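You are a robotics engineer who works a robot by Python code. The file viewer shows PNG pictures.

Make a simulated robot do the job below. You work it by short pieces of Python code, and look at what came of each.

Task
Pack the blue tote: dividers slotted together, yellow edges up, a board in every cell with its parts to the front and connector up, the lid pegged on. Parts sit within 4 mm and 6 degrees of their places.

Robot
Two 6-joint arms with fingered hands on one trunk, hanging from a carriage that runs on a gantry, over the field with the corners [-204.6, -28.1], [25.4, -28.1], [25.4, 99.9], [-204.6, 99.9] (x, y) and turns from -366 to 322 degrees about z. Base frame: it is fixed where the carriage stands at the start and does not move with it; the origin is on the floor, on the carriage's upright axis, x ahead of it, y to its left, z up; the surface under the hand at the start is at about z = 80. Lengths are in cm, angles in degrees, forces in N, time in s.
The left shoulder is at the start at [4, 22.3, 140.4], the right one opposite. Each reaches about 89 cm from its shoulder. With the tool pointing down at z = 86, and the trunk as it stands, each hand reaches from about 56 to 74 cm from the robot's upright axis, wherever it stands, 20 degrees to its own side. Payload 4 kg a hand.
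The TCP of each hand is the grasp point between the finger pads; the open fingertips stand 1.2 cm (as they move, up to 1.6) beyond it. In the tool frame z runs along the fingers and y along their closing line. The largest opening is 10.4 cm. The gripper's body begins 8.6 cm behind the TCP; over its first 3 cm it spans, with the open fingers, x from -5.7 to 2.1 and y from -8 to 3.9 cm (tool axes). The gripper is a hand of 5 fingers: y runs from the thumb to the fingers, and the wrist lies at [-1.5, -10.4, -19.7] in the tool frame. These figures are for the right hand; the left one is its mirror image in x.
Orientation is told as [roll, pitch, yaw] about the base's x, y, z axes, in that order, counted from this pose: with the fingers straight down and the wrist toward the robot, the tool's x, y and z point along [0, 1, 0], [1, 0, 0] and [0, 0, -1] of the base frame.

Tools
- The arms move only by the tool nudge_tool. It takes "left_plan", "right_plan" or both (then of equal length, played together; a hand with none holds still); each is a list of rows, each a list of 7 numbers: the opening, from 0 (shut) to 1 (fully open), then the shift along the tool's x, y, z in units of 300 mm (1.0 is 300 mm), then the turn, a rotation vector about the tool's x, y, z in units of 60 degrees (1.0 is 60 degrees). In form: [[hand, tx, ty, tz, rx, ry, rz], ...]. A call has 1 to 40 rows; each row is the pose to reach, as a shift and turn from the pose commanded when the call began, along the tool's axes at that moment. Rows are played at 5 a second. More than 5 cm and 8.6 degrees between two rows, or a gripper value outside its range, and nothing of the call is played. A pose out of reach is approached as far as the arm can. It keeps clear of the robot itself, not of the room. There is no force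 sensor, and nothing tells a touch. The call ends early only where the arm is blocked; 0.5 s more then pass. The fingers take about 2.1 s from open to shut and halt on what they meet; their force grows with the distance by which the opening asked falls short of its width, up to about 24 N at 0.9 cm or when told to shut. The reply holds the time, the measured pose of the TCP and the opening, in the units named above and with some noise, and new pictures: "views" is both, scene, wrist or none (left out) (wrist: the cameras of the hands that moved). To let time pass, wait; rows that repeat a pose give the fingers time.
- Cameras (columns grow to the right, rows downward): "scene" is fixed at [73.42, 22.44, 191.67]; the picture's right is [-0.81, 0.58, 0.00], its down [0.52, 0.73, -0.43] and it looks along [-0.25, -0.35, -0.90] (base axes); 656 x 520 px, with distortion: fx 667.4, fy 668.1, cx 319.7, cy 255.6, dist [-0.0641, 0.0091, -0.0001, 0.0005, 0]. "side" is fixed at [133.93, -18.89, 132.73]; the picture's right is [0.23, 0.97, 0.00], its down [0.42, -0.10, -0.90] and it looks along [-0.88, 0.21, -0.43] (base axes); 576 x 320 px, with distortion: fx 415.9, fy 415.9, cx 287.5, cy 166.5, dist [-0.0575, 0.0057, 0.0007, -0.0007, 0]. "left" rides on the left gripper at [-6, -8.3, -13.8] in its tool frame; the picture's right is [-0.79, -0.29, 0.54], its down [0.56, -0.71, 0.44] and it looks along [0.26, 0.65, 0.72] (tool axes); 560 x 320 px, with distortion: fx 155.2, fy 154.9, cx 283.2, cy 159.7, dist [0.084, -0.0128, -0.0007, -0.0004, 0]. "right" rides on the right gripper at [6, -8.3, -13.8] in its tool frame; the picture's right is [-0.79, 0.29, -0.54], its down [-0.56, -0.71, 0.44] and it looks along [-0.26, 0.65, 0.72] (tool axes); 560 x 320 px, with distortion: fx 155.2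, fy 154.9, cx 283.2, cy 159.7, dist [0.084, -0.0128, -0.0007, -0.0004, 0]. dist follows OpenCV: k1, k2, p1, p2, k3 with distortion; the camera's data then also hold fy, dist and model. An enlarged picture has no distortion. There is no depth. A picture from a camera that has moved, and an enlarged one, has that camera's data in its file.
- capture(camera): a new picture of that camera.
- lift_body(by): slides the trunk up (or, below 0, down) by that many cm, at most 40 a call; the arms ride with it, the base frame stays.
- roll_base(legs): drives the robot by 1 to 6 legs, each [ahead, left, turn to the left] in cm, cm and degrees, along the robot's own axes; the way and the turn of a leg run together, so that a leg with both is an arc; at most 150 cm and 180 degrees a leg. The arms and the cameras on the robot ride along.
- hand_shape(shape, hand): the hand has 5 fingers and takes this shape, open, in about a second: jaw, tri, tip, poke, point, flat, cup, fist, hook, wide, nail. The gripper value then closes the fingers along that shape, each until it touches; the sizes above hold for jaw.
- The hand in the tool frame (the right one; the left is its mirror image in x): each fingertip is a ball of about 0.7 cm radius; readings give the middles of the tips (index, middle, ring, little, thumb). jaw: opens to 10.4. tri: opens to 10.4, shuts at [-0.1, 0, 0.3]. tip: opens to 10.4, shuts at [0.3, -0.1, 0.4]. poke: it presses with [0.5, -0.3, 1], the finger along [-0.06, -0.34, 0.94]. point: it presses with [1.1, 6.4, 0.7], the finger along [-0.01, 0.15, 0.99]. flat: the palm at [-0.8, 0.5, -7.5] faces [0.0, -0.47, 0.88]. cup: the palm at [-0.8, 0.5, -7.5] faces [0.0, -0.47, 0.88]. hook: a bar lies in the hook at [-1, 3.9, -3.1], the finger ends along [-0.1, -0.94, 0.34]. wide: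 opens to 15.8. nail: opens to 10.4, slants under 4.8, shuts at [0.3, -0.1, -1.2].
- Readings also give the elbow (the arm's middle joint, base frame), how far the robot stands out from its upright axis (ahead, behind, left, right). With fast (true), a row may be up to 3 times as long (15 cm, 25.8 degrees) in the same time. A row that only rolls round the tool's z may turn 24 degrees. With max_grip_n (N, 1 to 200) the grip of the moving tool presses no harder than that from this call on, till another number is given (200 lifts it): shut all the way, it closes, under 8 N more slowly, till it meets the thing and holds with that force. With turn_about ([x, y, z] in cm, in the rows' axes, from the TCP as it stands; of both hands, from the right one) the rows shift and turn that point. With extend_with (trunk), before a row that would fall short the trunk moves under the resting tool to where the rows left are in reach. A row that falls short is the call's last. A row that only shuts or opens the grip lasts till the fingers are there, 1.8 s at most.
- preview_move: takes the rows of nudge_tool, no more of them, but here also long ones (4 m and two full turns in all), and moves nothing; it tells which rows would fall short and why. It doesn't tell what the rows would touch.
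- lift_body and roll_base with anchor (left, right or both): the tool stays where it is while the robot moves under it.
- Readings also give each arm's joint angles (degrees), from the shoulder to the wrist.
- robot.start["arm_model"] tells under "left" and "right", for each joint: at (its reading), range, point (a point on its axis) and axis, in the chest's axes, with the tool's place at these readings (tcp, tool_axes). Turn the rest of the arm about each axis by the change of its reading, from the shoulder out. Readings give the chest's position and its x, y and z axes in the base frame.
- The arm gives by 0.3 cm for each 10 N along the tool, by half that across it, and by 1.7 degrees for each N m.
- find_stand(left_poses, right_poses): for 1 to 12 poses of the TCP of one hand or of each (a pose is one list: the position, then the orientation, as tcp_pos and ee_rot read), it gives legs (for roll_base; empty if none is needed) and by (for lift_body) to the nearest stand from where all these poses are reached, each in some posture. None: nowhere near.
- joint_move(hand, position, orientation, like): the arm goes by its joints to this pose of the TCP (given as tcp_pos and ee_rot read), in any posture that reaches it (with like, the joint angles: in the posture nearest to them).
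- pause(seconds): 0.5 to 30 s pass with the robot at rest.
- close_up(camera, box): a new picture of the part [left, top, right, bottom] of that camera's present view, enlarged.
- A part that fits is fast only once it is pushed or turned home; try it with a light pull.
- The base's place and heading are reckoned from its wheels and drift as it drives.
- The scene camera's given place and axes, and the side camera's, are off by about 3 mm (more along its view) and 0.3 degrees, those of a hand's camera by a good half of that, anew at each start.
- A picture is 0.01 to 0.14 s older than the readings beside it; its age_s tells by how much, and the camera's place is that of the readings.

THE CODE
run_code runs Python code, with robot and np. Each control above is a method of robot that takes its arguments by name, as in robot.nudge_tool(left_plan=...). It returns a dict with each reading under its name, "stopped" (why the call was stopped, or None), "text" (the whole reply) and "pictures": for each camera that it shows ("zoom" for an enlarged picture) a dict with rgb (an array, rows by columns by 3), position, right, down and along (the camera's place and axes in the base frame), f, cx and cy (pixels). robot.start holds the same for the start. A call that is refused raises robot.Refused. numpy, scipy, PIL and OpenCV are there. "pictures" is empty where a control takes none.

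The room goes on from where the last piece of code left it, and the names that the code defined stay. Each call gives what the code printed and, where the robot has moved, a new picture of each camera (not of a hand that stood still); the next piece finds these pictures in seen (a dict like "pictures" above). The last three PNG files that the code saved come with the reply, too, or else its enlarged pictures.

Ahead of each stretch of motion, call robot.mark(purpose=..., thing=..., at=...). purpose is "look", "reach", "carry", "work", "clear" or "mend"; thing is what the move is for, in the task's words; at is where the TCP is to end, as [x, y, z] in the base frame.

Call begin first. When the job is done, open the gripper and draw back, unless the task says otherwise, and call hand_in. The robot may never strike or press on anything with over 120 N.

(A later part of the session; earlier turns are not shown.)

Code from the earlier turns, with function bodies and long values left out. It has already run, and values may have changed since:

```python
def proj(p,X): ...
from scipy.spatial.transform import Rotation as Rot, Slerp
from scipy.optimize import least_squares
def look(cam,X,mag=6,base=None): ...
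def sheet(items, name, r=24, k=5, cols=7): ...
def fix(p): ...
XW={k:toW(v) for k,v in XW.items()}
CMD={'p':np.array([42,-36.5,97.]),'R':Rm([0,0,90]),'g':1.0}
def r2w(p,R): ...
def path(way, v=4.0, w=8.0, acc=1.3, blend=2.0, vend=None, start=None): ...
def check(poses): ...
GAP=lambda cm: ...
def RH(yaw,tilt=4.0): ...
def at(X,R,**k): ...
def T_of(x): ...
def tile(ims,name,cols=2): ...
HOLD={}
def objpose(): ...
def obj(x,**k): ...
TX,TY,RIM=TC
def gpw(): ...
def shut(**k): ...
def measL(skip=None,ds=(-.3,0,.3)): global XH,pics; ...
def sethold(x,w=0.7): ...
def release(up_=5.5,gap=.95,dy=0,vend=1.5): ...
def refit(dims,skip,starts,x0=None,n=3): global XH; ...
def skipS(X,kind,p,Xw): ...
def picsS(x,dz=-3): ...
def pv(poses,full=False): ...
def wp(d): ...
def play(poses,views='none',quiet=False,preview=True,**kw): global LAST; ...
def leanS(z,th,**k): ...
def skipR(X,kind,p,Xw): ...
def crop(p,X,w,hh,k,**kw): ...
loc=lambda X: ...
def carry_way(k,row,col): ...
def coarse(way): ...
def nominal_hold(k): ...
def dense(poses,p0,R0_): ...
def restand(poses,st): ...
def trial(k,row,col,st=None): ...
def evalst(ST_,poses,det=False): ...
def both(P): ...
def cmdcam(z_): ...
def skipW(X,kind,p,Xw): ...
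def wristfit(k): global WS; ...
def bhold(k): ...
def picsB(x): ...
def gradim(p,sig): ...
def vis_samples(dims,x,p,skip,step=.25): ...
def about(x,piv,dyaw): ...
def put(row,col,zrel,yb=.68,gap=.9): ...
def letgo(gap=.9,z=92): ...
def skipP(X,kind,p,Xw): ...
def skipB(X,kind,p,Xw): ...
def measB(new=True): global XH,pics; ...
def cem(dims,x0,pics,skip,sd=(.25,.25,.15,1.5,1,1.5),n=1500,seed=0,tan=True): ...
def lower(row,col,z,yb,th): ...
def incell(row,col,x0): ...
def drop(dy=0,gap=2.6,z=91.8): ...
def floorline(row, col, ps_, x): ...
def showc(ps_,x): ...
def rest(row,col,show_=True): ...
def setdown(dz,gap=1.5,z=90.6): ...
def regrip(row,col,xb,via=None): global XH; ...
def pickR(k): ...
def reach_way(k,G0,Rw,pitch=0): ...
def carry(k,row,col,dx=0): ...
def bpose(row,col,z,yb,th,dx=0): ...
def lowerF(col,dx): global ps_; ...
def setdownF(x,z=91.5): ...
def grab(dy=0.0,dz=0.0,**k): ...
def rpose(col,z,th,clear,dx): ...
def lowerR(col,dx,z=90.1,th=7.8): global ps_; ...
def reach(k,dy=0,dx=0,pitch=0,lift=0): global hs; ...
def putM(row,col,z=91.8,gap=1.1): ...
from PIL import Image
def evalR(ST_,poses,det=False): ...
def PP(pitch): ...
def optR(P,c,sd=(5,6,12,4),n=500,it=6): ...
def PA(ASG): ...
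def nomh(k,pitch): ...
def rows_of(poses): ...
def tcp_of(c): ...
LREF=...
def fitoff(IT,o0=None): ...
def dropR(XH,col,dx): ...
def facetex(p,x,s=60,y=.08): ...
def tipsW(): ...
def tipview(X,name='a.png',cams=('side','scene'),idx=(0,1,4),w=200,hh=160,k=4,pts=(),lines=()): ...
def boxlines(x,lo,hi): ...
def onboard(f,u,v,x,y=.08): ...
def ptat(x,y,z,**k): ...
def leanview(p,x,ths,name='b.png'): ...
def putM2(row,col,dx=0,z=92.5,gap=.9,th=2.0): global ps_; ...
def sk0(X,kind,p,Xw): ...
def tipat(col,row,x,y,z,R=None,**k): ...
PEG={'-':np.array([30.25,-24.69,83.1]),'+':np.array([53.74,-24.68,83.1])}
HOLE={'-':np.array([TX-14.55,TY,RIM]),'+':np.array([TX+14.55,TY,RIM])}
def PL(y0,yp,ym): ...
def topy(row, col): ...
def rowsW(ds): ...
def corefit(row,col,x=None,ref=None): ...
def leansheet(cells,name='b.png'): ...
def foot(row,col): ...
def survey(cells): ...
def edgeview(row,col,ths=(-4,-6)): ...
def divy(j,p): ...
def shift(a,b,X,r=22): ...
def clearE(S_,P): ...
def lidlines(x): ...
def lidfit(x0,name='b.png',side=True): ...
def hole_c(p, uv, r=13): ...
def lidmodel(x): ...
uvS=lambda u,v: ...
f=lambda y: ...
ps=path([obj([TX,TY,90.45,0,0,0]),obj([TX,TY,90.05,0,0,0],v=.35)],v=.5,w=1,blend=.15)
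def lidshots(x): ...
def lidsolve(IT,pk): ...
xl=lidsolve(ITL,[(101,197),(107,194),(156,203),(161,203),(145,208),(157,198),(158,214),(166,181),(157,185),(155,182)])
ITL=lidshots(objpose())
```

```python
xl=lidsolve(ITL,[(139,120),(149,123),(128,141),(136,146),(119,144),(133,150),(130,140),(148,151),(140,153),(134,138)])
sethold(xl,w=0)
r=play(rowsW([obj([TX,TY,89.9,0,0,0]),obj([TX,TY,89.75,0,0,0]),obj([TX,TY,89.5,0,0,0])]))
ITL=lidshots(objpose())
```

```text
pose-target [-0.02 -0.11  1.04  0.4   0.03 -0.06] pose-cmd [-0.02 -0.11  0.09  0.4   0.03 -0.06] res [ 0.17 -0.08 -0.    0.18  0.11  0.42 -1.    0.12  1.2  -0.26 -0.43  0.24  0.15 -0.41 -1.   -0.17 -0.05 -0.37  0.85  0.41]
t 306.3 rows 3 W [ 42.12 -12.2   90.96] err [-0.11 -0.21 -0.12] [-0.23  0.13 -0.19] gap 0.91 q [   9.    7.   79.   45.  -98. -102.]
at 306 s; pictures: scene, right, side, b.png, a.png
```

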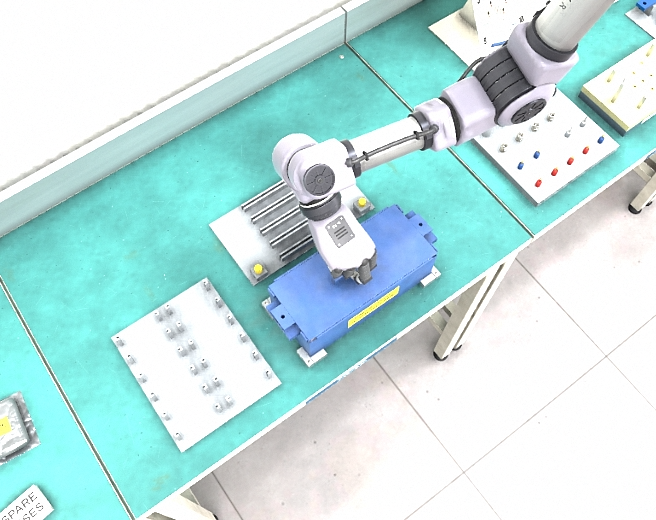

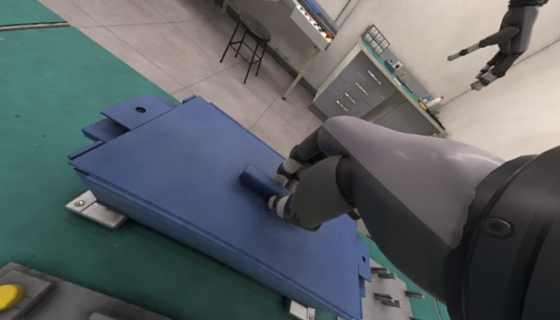

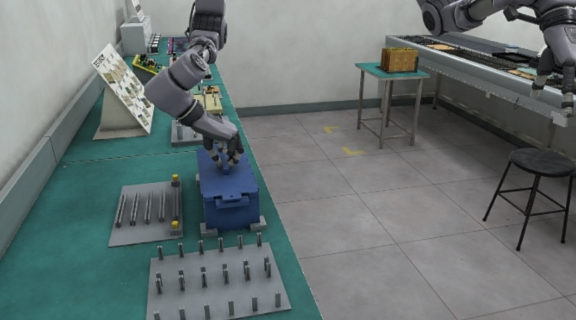

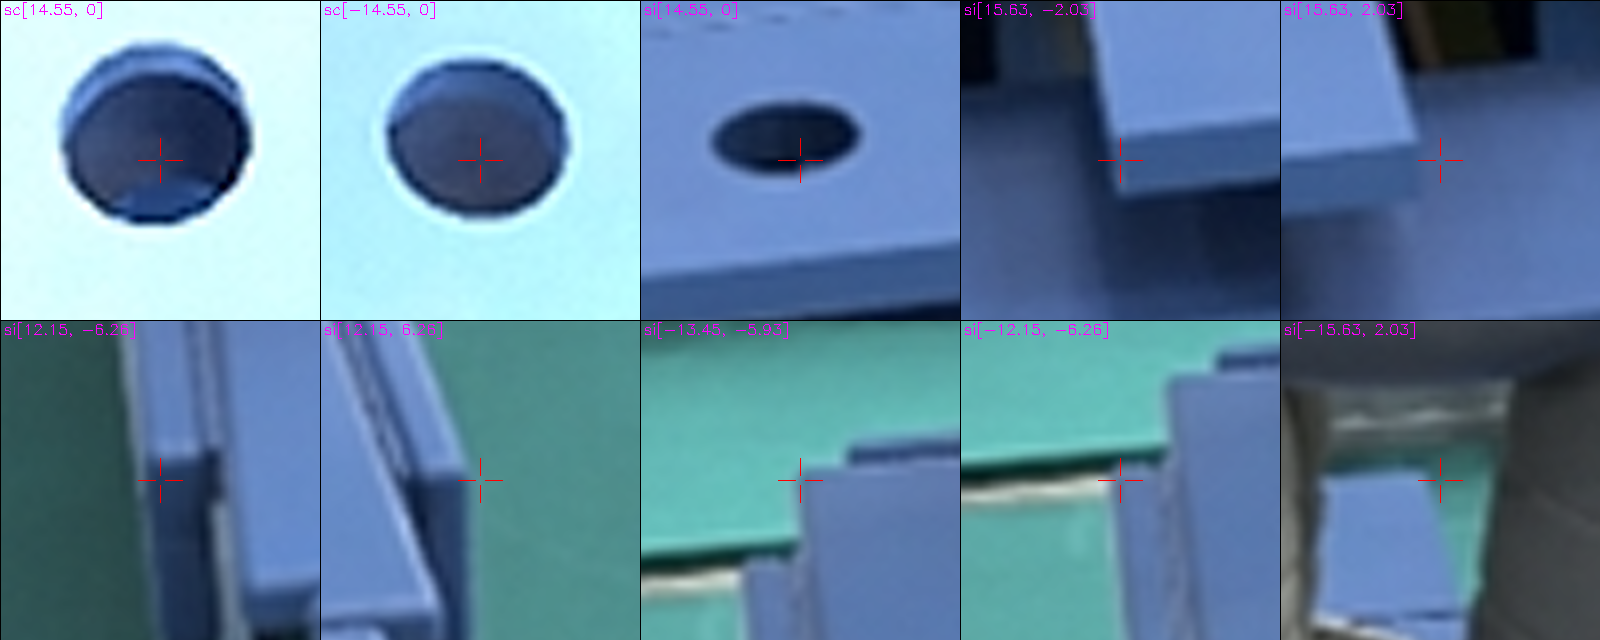

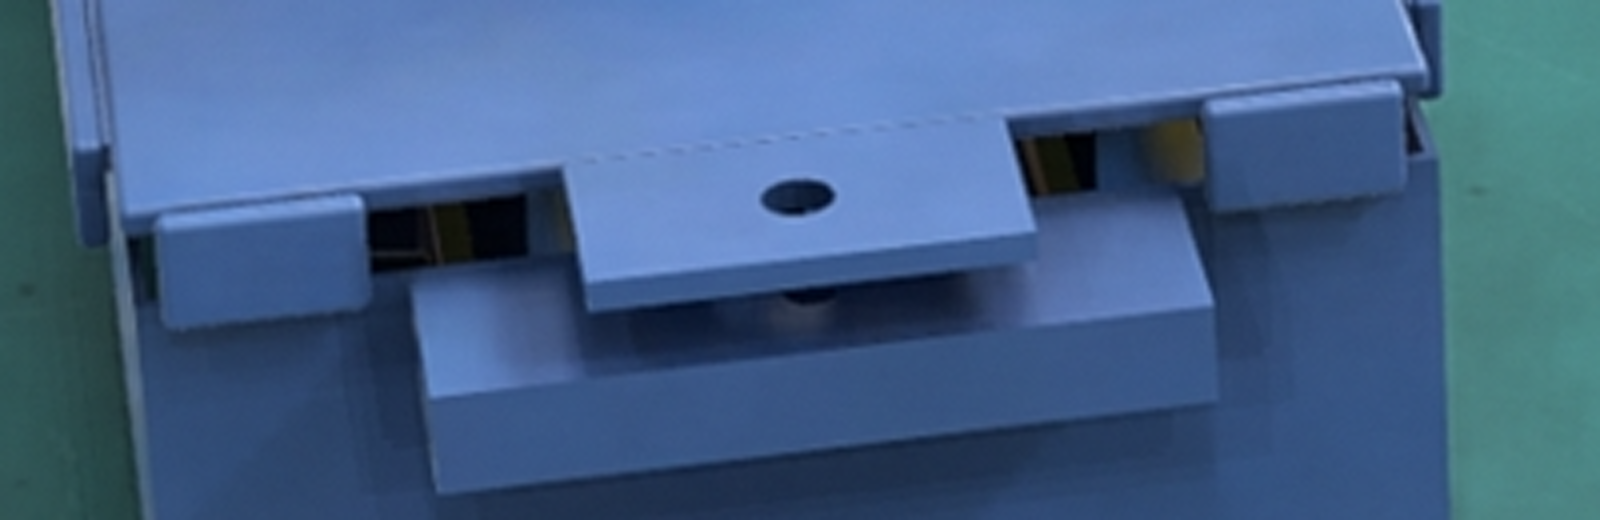

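```python
xl=lidsolve(ITL,[(156,135),(157,138),(146,139),(153,137),(136,141),(148,139),(147,155),(157,151),(150,147),(145,150)])
sethold(xl*[1,1,1,.5,1,1],w=0)
r=play(rowsW([obj([TX,TY,z,0,0,0]) for z in(89.35,89.05,88.85,88.72)]))
ITL=lidshots(np.array([TX,TY,88.93,0,0,0]))
```

```text
pose-target [-0.03 -0.05  0.63 -0.24 -0.08 -0.  ] pose-cmd [-0.03 -0.05  0.06 -0.24 -0.08 -0.  ] res [ 0.07 -0.03  0.16  0.27  0.01  0.36 -0.93  0.33  1.27  0.28 -0.32 -0.19  0.01 -0.85 -0.98 -0.44 -0.13 -0.03  0.63  0.46]
t 307.3 rows 4 W [ 42.33 -12.21  90.28] err [ 0.07 -0.27  0.04] [-0.34 -0.05 -0.19] gap 0.91 q [   9.    6.   77.   45.  -97. -103.]
at 307 s; pictures: scene, right, side, b.png, a.png
```

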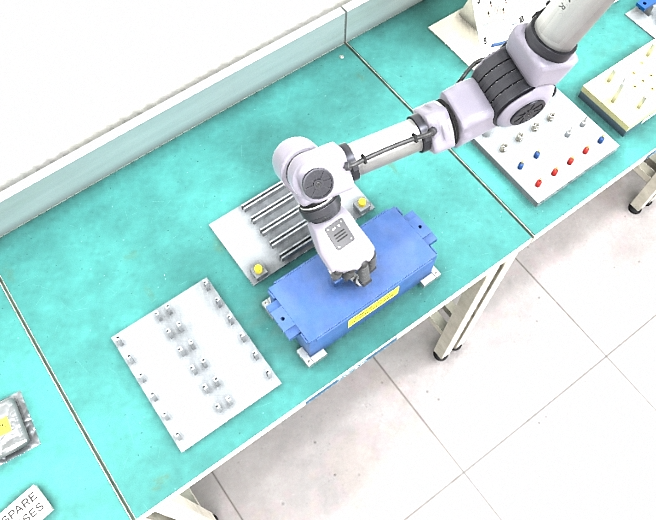

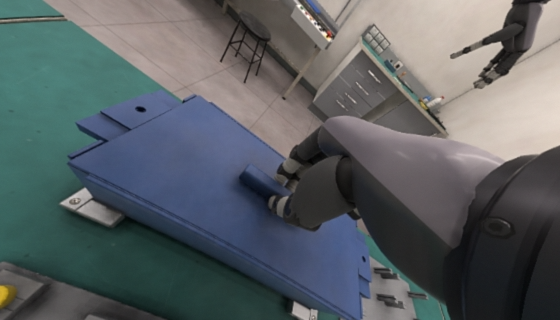

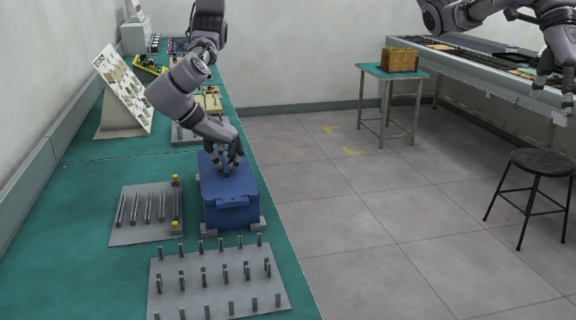

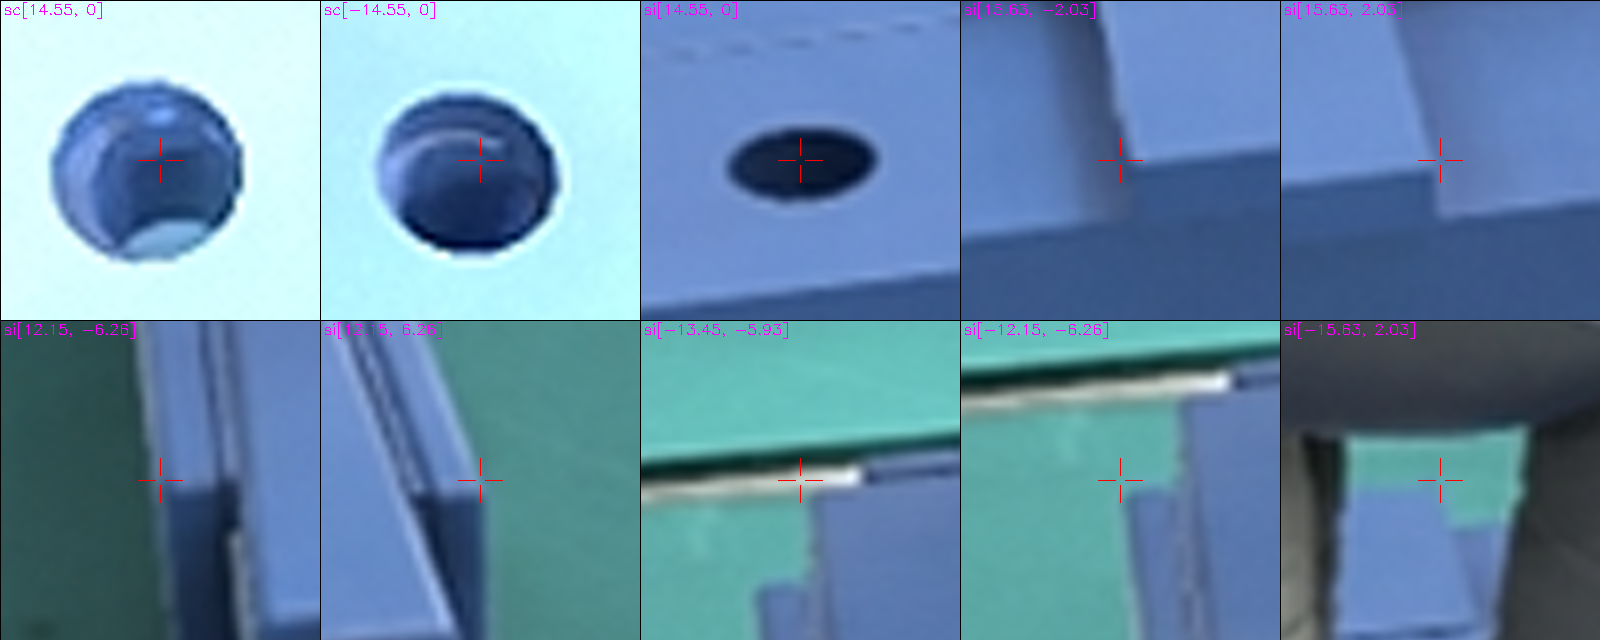

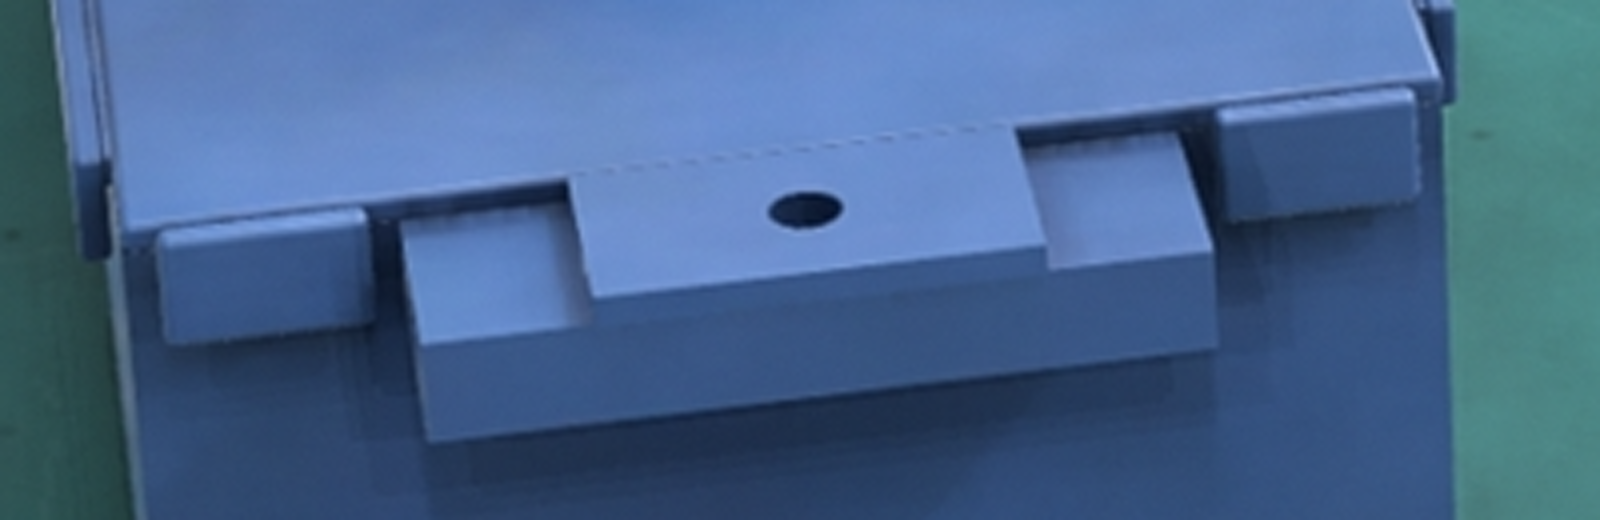

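```python
G0,Rw=gpw();GPP=np.array([-.17,.1,.35])
def pat(X,R,**k): return dict(p=np.array(X,float)-R@GPP,R=R,**k)
robot.mark(purpose='clear',thing='lid',at=[*G0[:2],G0[2]+3.5])
r=play(rowsW([at(G0+[0,-.1,.15],Rw,g=GAP(2.6))]))
robot.mark(purpose='reach',thing='peg',at=[*PEG['+'][:2],82.7])
RPp=RH(25,3.5);GPg=np.r_[PEG['+'][:2],82.72]
way=[at(G0+[0,-.1,3.4],Rw,v=2),pat([52.5,-23.3,92.5],RH(35,3.5),g=GAP(3.0)),pat(GPg+[0,0,6.5],RPp),pat(GPg+[0,0,2.2],RPp),pat(GPg,RPp,v=1.0)]
ps=path(way,v=4,blend=1.3);print(len(ps),check(ps));r=play(ps)
def cyl(X,rad,z0,z1,ax=np.eye(3),n=16):
    a=np.arange(n+1)*2*np.pi/n;L=[]
    for z in(z0,z1):
        P_=[np.array(X)+ax@[rad*np.cos(t),rad*np.sin(t),z] for t in a];L+=list(zip(P_[:-1],P_[1:]))
    return L
print(tipsW()-PEG['+'],r['right_fingertips'])
fv=tipview(GPg,w=200,hh=180,k=3,cams=('side','scene','right'),lines=cyl(PEG['+'],.75,0,-1.2))
```

```text
t 308.0 rows 1 W [ 42.29 -12.22  90.25] err [ 0.03 -0.18 -0.14] [-0.34 -0.05 -0.19] gap 1.26 q [   9.    7.   77.   45.  -97. -103.]
15 (14.4, 1, [8.0, 8.0, 84.0, 48.0, -101.0, -98.0])
t 311.7 rows 15 W [ 53.52 -24.82  83.02] err [-0.03 -0.24 -0.05] [-0.09 -0.04 -0.14] gap 3.08 q [ 22.  13.  42.  56. -43. -72.]
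[[ 1.6   1.68 -0.31]
 [ 2.3   0.12 -0.28]
 [-0.03 -2.69  5.54]
 [ 0.39 -4.25  6.16]
 [-2.21 -0.9  -0.37]] [[0.68, 2.26, 0.41], [-1.03, 2.24, 0.38], [-2.6, -0.7, -5.63], [-4.19, -0.94, -6.27], [-0.05, -2.28, 0.19]]
side px/cm 77.91114784791648
scene px/cm 99.31515843082245
right px/cm 107.18949023551535
at 312 s; pictures: scene, right, side, a.png
```

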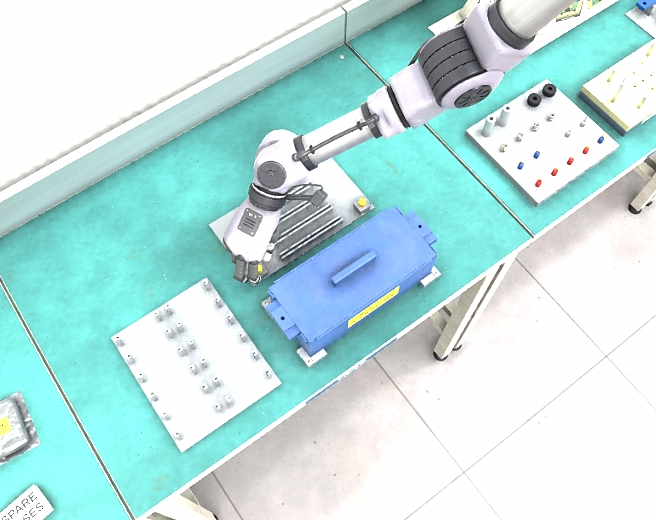

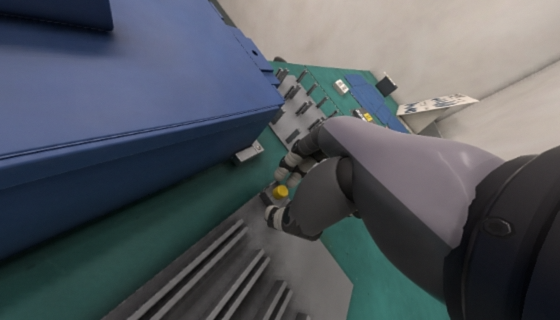

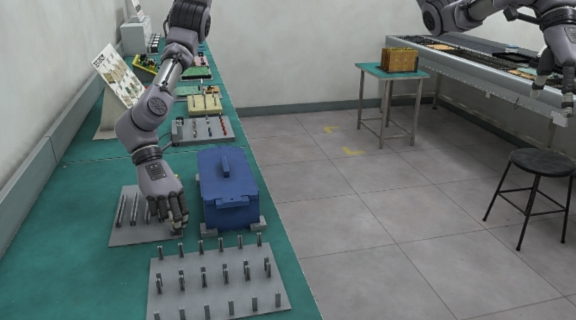

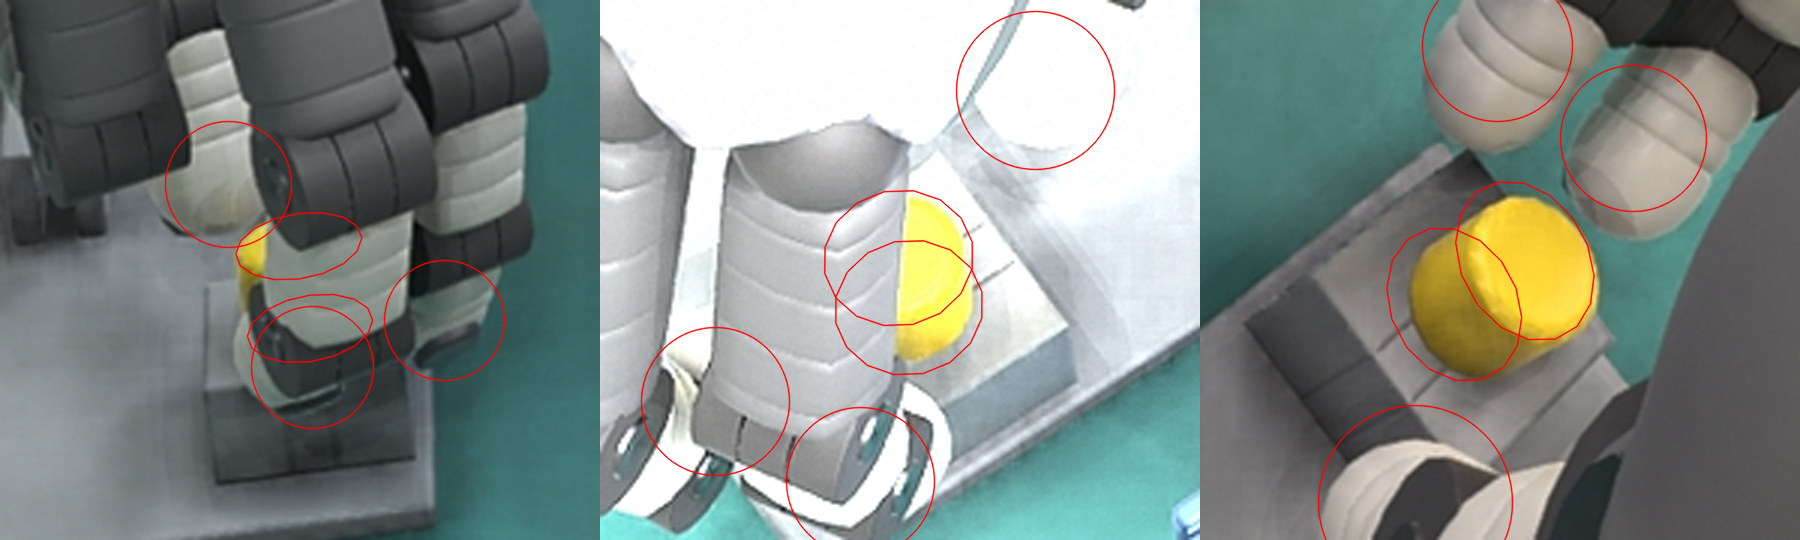

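```python
def wshots(marks,name='b.png',mag=5):
    IT=[]
    for k,X in marks:
        p=cmdcam(look('right',X,mag));IT.append((p,np.array(X,float),*proj(p,np.array(X,float))[0]))
    sheet([(p,u,v,k) for (p,X,u,v),(k,_) in zip(IT,marks)],name,r=40,k=4,cols=min(5,len(marks)));return IT
def wsolve(IT,pk,yaw=False):
    man=[(p,X,np.array([u,v])+(np.array(q)-159.5)/4) for (p,X,u,v),q in zip(IT,pk) if q];pw,Rw=r2w(CMD['p'],CMD['R'])
    f=lambda o:np.concatenate([proj(p,pw+Rot.from_rotvec(-np.radians(o[3:])).as_matrix()@(X-o[:3]-pw))[0]-uv for p,X,uv in man]+[o[3:]/.25])
    o=least_squares(f,np.zeros(6)).x;print('hand actual - commanded',o,'res',f(o)[:-3]);return o
ITW=wshots([('peg',PEG['+']),('s+-',XW['s+-']),('pl++',XW['pl++']),('lidc',[TX+13.5,TY-5.92,88.92]),('hole',[TX+14.6,TY+.01,88.92])])
```

```text
at 312 s; pictures: b.png
```

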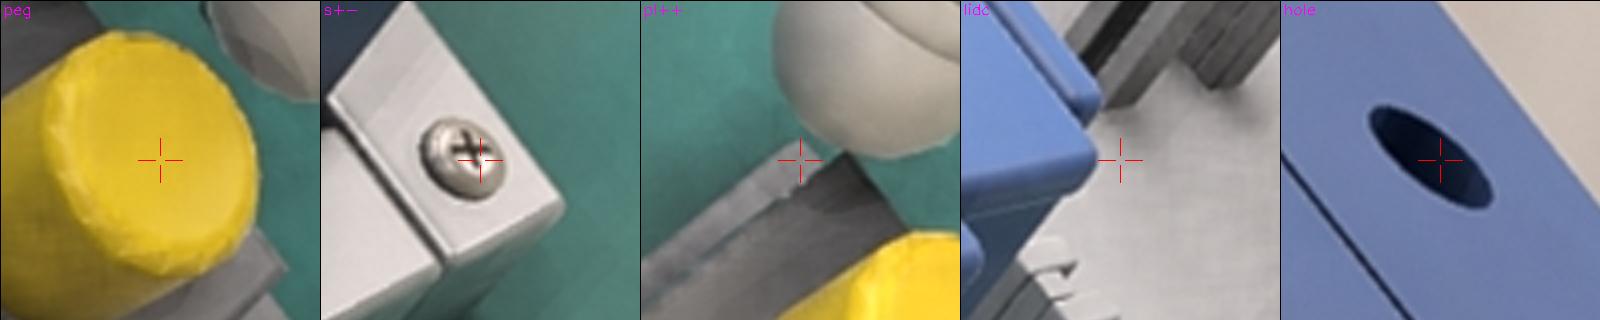

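```python
o=wsolve(ITW,[(158,149),(148,148),(163,140),(139,153),(152,157)])
pw,Rw=r2w(CMD['p'],CMD['R']);print('peg top in the tool frame',Rw.T@(PEG['+']-pw-o[:3]))
```

```text
hand actual - commanded [-0.08 -0.08  0.06  0.08  0.22 -0.14] res [-1.03 -1.45  1.96  0.51 -1.58  1.48  1.77 -0.21 -1.26  0.04]
peg top in the tool frame [-0.13  0.23  0.03]
at 312 s; pictures: none, as the robot has not moved
```

```python
Xp=PEG['+'];xb=np.r_[Xp[:2],81.9,0,0,0]
L=cyl(Xp,.69,-.1,-1.2)+boxlines(xb,[-1.25,-1.25,-1.4],[1.25,1.25,0])
pw_=ITW[0][0];pw_=dict(pw_);pw_['position']=pw_['position']+o[:3]
tile([crop(LREF[8],Xp-[0,0,1],100,100,6,lines=L)[0],crop(LREF[4],Xp-[0,0,1],120,120,5,lines=L)[0],crop(pw_,Xp-[0,0,1],200,200,3,lines=L)[0]],'a.png',3)
```

```text
at 312 s; pictures: a.png
```

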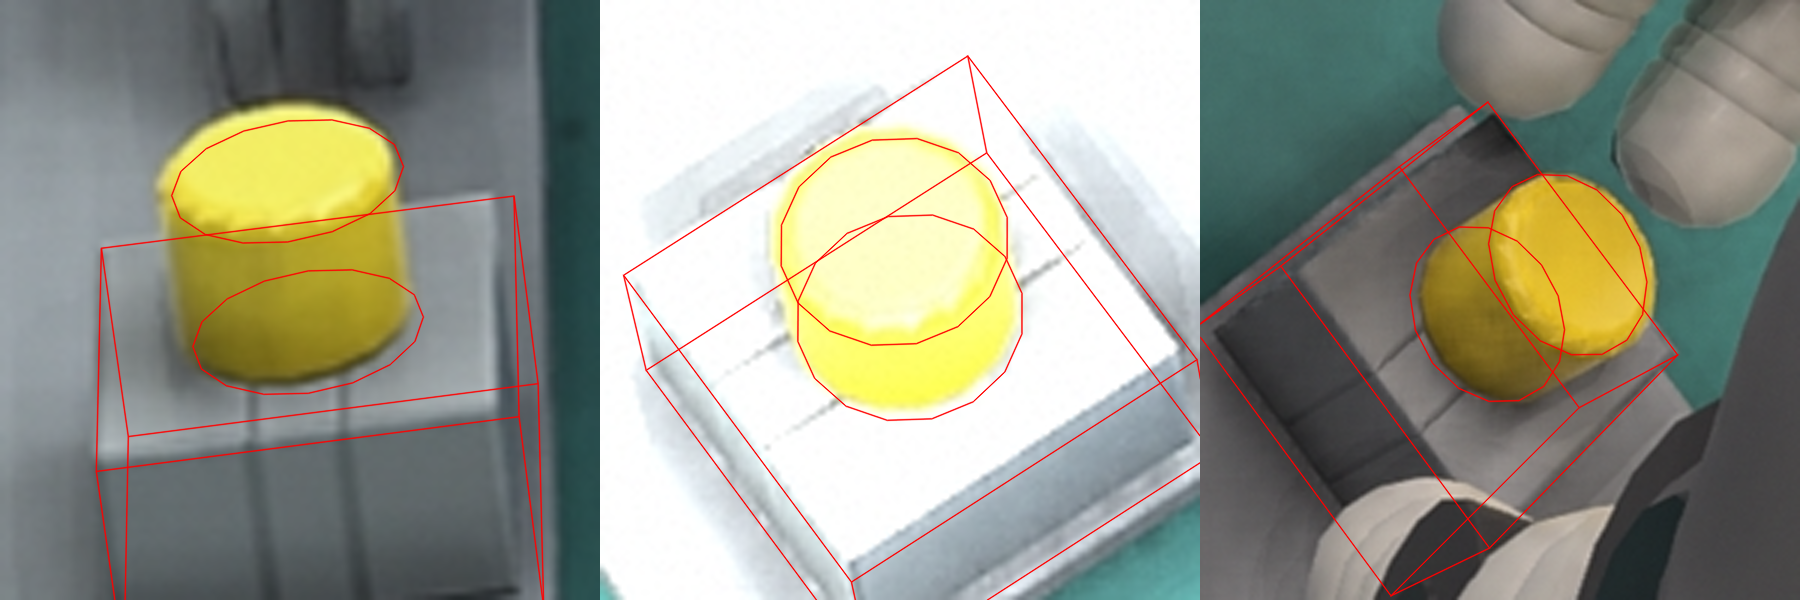

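```python
pw,Rw=r2w(CMD['p'],CMD['R']);p1=pw+Rw@[0,.11,.09]
r=play(rowsW([dict(p=p1,R=Rw,g=GAP(2.2)),dict(p=p1,R=Rw,g=0.0)]),max_grip_n=12);print(r['right_fingertips'])
PEG['+']=np.array([53.74,-24.72,83.17]);PEG['-']=np.array([30.25,-24.72,83.17])
HOLD.update(t=Rw.T@(PEG['+']-p1-o[:3]),R=Rw.T@np.eye(3));print(HOLD['t'])
ITW=wshots([('peg',PEG['+']),('s+-',XW['s+-']),('pl++',XW['pl++']),('lidc',[TX+13.5,TY-5.92,88.92]),('hole',[TX+14.6,TY+.01,88.92])])
fv=tipview(GPg,w=200,hh=180,k=3,cams=('side','scene','right'),lines=cyl(PEG['+'],.7,0,-1.2))
```

```text
t 313.2 rows 2 W [ 53.56 -24.87  82.97] err [-0.1  -0.34 -0.01] [-0.17  0.14 -0.24] gap 1.1 q [ 22.  13.  42.  56. -43. -72.]
[[0.71, 1.76, 0.38], [-0.98, 1.65, 0.55], [-2.6, -0.7, -5.63], [-4.19, -0.94, -6.27], [0.03, -1.08, 0.37]]
[-0.17  0.1  -0.13]
side px/cm 77.91114784791648
scene px/cm 99.31515843082245
right px/cm 108.0436664036047
at 313 s; pictures: scene, right, side, b.png, a.png
```

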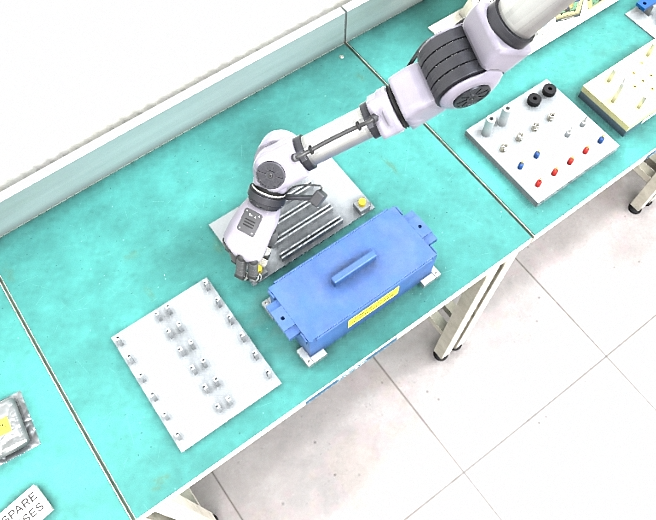

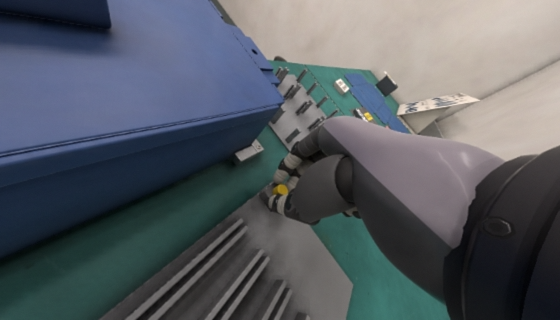

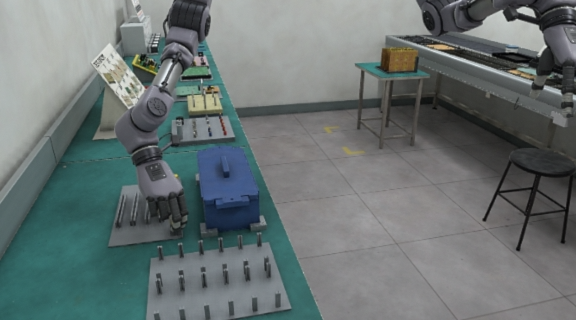

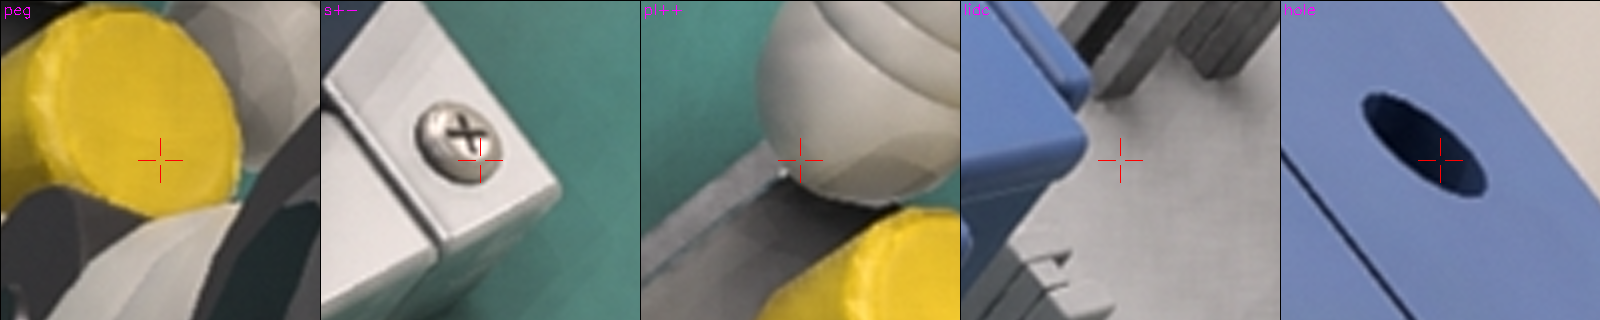

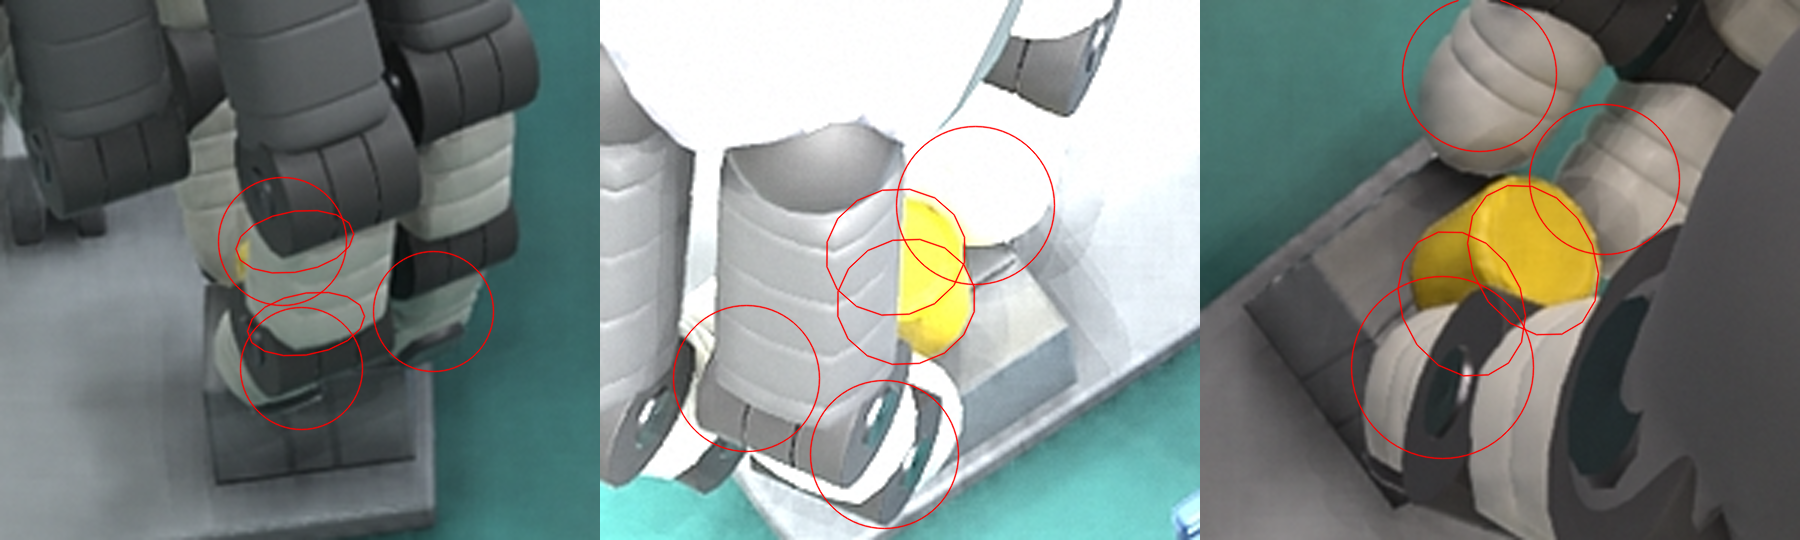

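```python
robot.mark(purpose='carry',thing='peg',at=[*HOLE['+'][:2],89.7])
pw,Rw=r2w(CMD['p'],CMD['R'])
r=play(rowsW([dict(p=pw+Rw@[0,.1,0]+[0,0,.1],R=Rw),dict(p=pw+Rw@[0,.15,0]+[0,0,.2],R=Rw)]));print(r['right_fingertips'])
fv=tipview(GPg,w=200,hh=180,k=3,cams=('side','scene','right'),lines=cyl(PEG['+'],.7,0,-1.2),idx=())
```

```text
t 314.2 rows 2 W [ 53.37 -24.71  83.2 ] err [-0.42 -0.24  0.01] [-0.04  0.09 -0.33] gap 1.0 q [ 22.  13.  43.  55. -43. -71.]
[[0.7, 1.22, 0.21], [-1.01, 1.2, 0.36], [-2.71, -0.6, -6.39], [-4.18, -0.91, -6.93], [0.02, -0.91, 0.31]]
side px/cm 77.91114784791648
scene px/cm 99.31515843082245
right px/cm 106.32973213246868
at 314 s; pictures: scene, side, a.png
```

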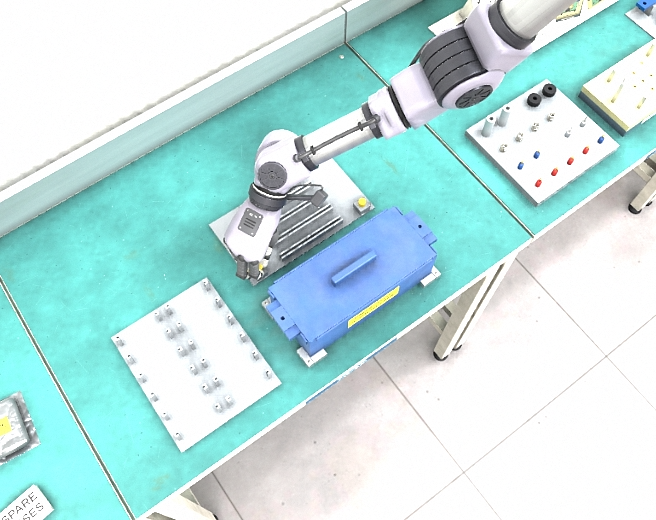

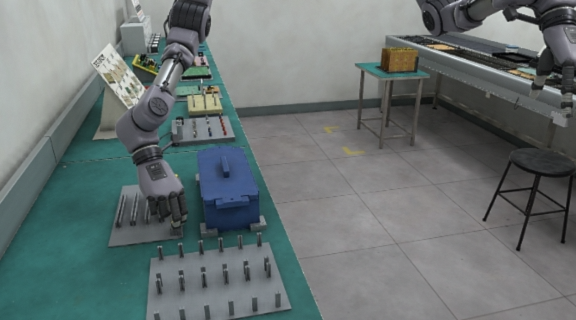

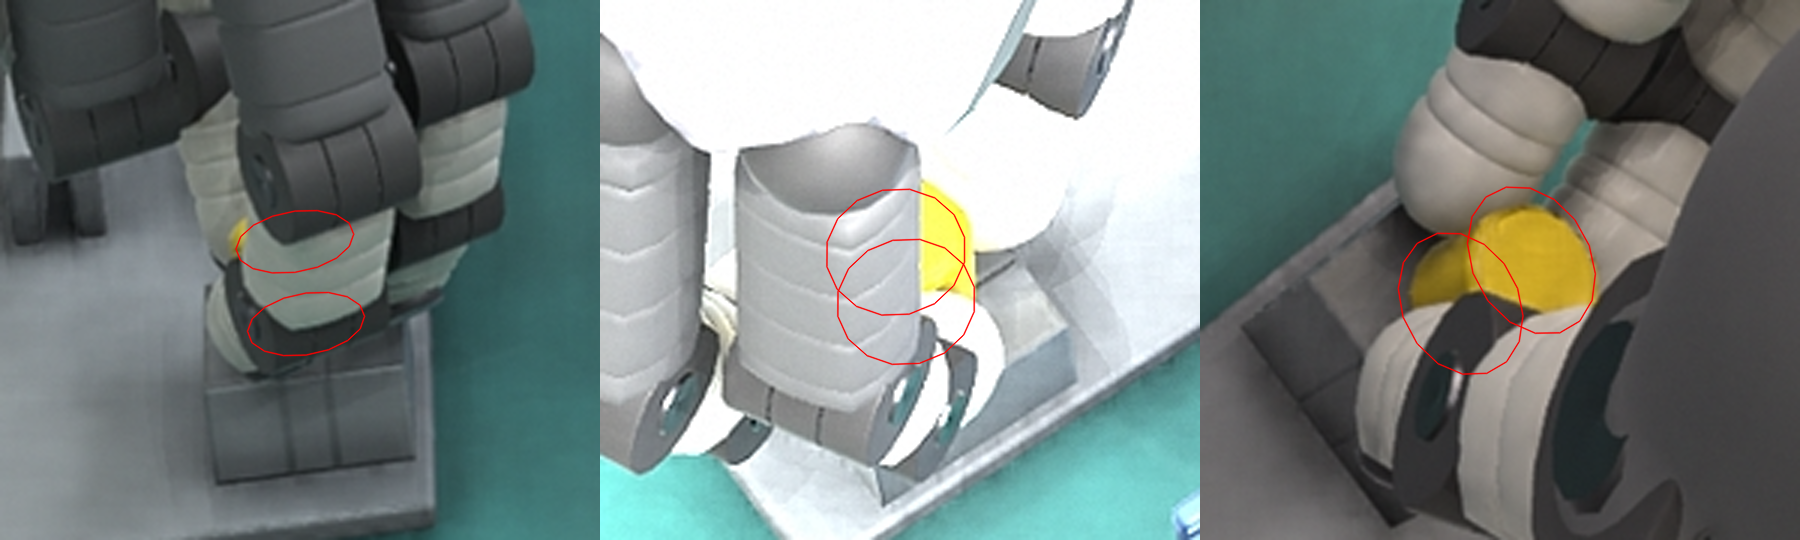

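```python
pw,Rw=r2w(CMD['p'],CMD['R']);HOLD.update(t=np.array([-.17,.15,.0]),R=Rw.T@np.eye(3));P0=objpose()[:3];print(P0)
LH={'+':np.array([TX+14.58,TY+.01,88.92]),'-':np.array([TX-14.52,TY+.01,88.92])}
way=[obj(P0+[-.08,-.04,2.2],v=.9),obj([P0[0],P0[1]+.3,92.3]),obj([*LH['+'][:2]+[-.3,-1.5],93.3]),obj([*LH['+'][:2],92.5],v=1.2)]
ps=path(way,v=4,blend=1.2);print(len(ps),check(ps));r=play(ps);print(r['right_fingertips'])
def pegshots(X,name='a.png',lines=(),k=5,w=120):
    ps_=[fix(look('side',X,6)),fix(look('scene',X,6)),cmdcam(look('right',X,5))];cr=[crop(p,X,*( (w,w+30) if i<2 else (w*5//3,(w+30)*5//3)),k if i<2 else 3,lines=lines) for i,p in enumerate(ps_)]
    tile([c[0] for c in cr],name,3);return [c[1] for c in cr]
fp=pegshots(LH['+']+[0,0,1.9])
```

```text
[ 54.01 -24.56  83.2 ]
11 (21.6, 10, [10.0, -1.0, 79.0, 25.0, -57.0, -44.0])
t 316.9 rows 11 W [ 56.31 -12.35  92.36] err [-0.04 -0.26 -0.13] [-0.13  0.05 -0.34] gap 0.97 q [ 10.  -1.  78.  25. -56. -44.]
[[0.67, 1.29, 0.18], [-0.93, 1.2, 0.42], [-2.66, -0.38, -6.62], [-4.26, -0.64, -7.03], [0.0, -0.67, 0.28]]
at 317 s; pictures: scene, right, side, a.png
```

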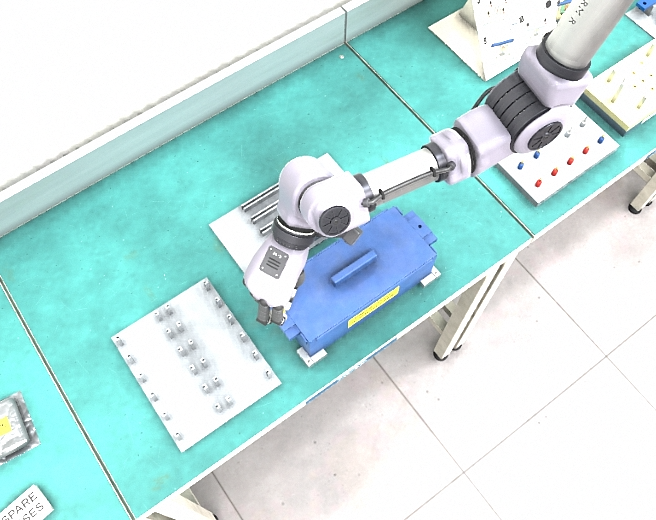

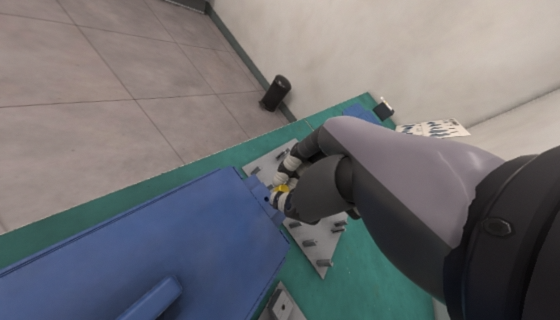

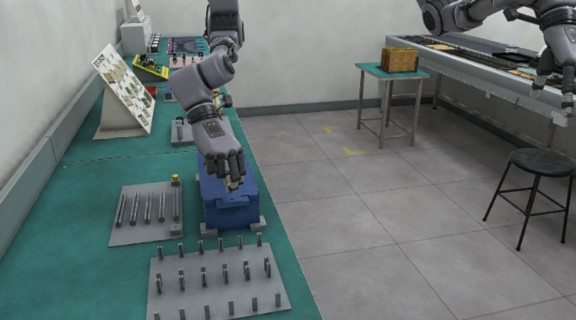

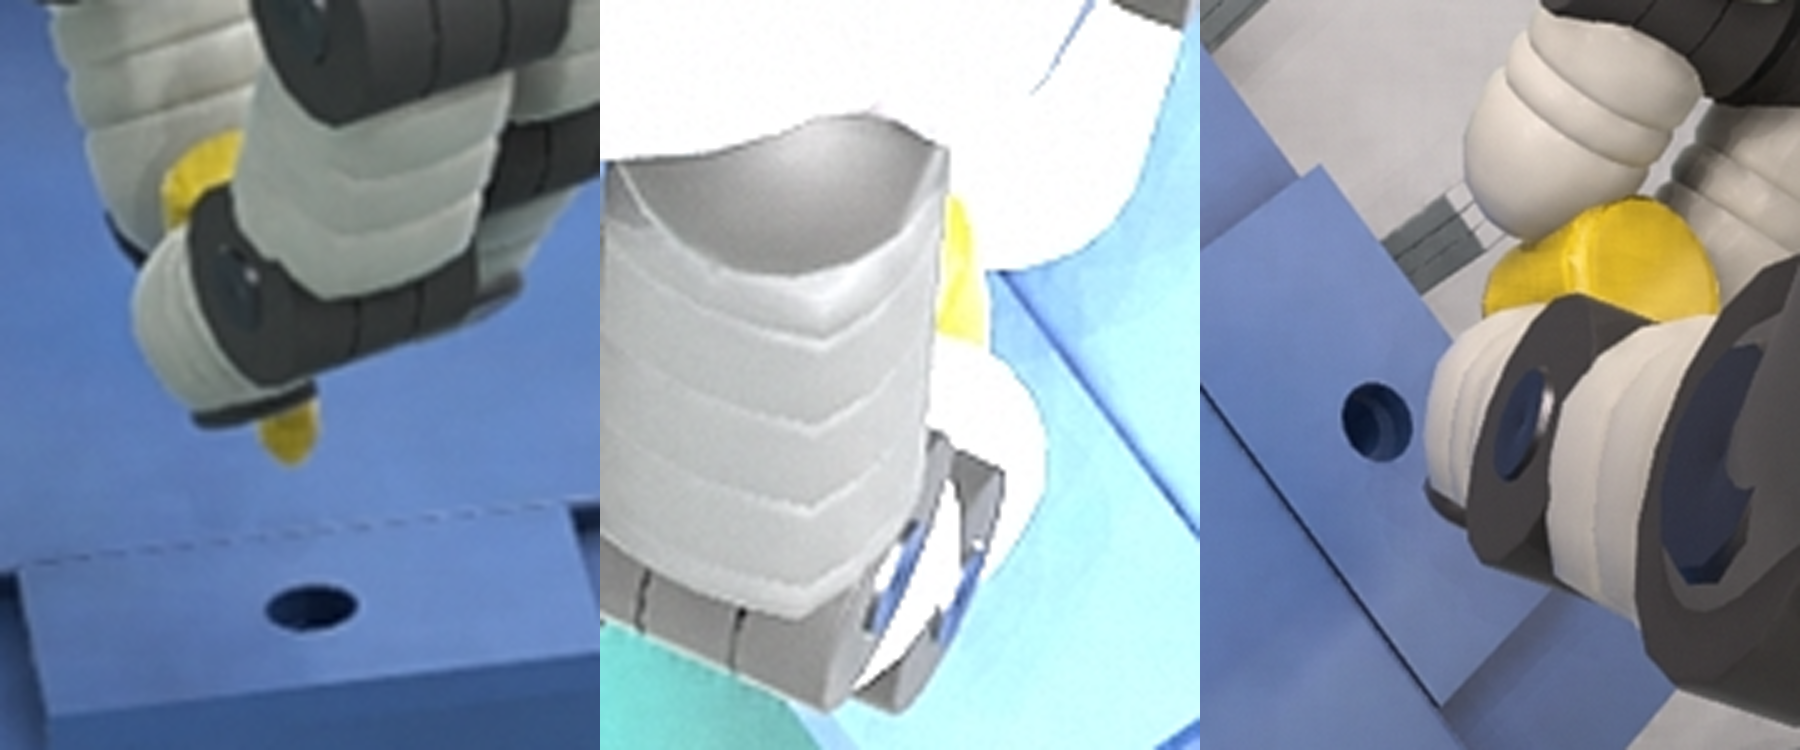

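```python
LC=np.array([TX+.04,TY+.015,88.92])
ITW=wshots([('hole',LC+[14.55,0,0]),('tab+',LC+[15.63,2.03,0]),('tabin',LC+[13.47,-2.03,0]),('c++',LC+[13.45,5.93,0]),('c+-',LC+[13.45,-5.93,0]),('f++',XW['f++']),('blockhole',[53.74,-24.72,81.95])])
ITL=lidshots(np.r_[LC,0,0,0]) if False else None
```

```text
at 317 s; pictures: b.png
```

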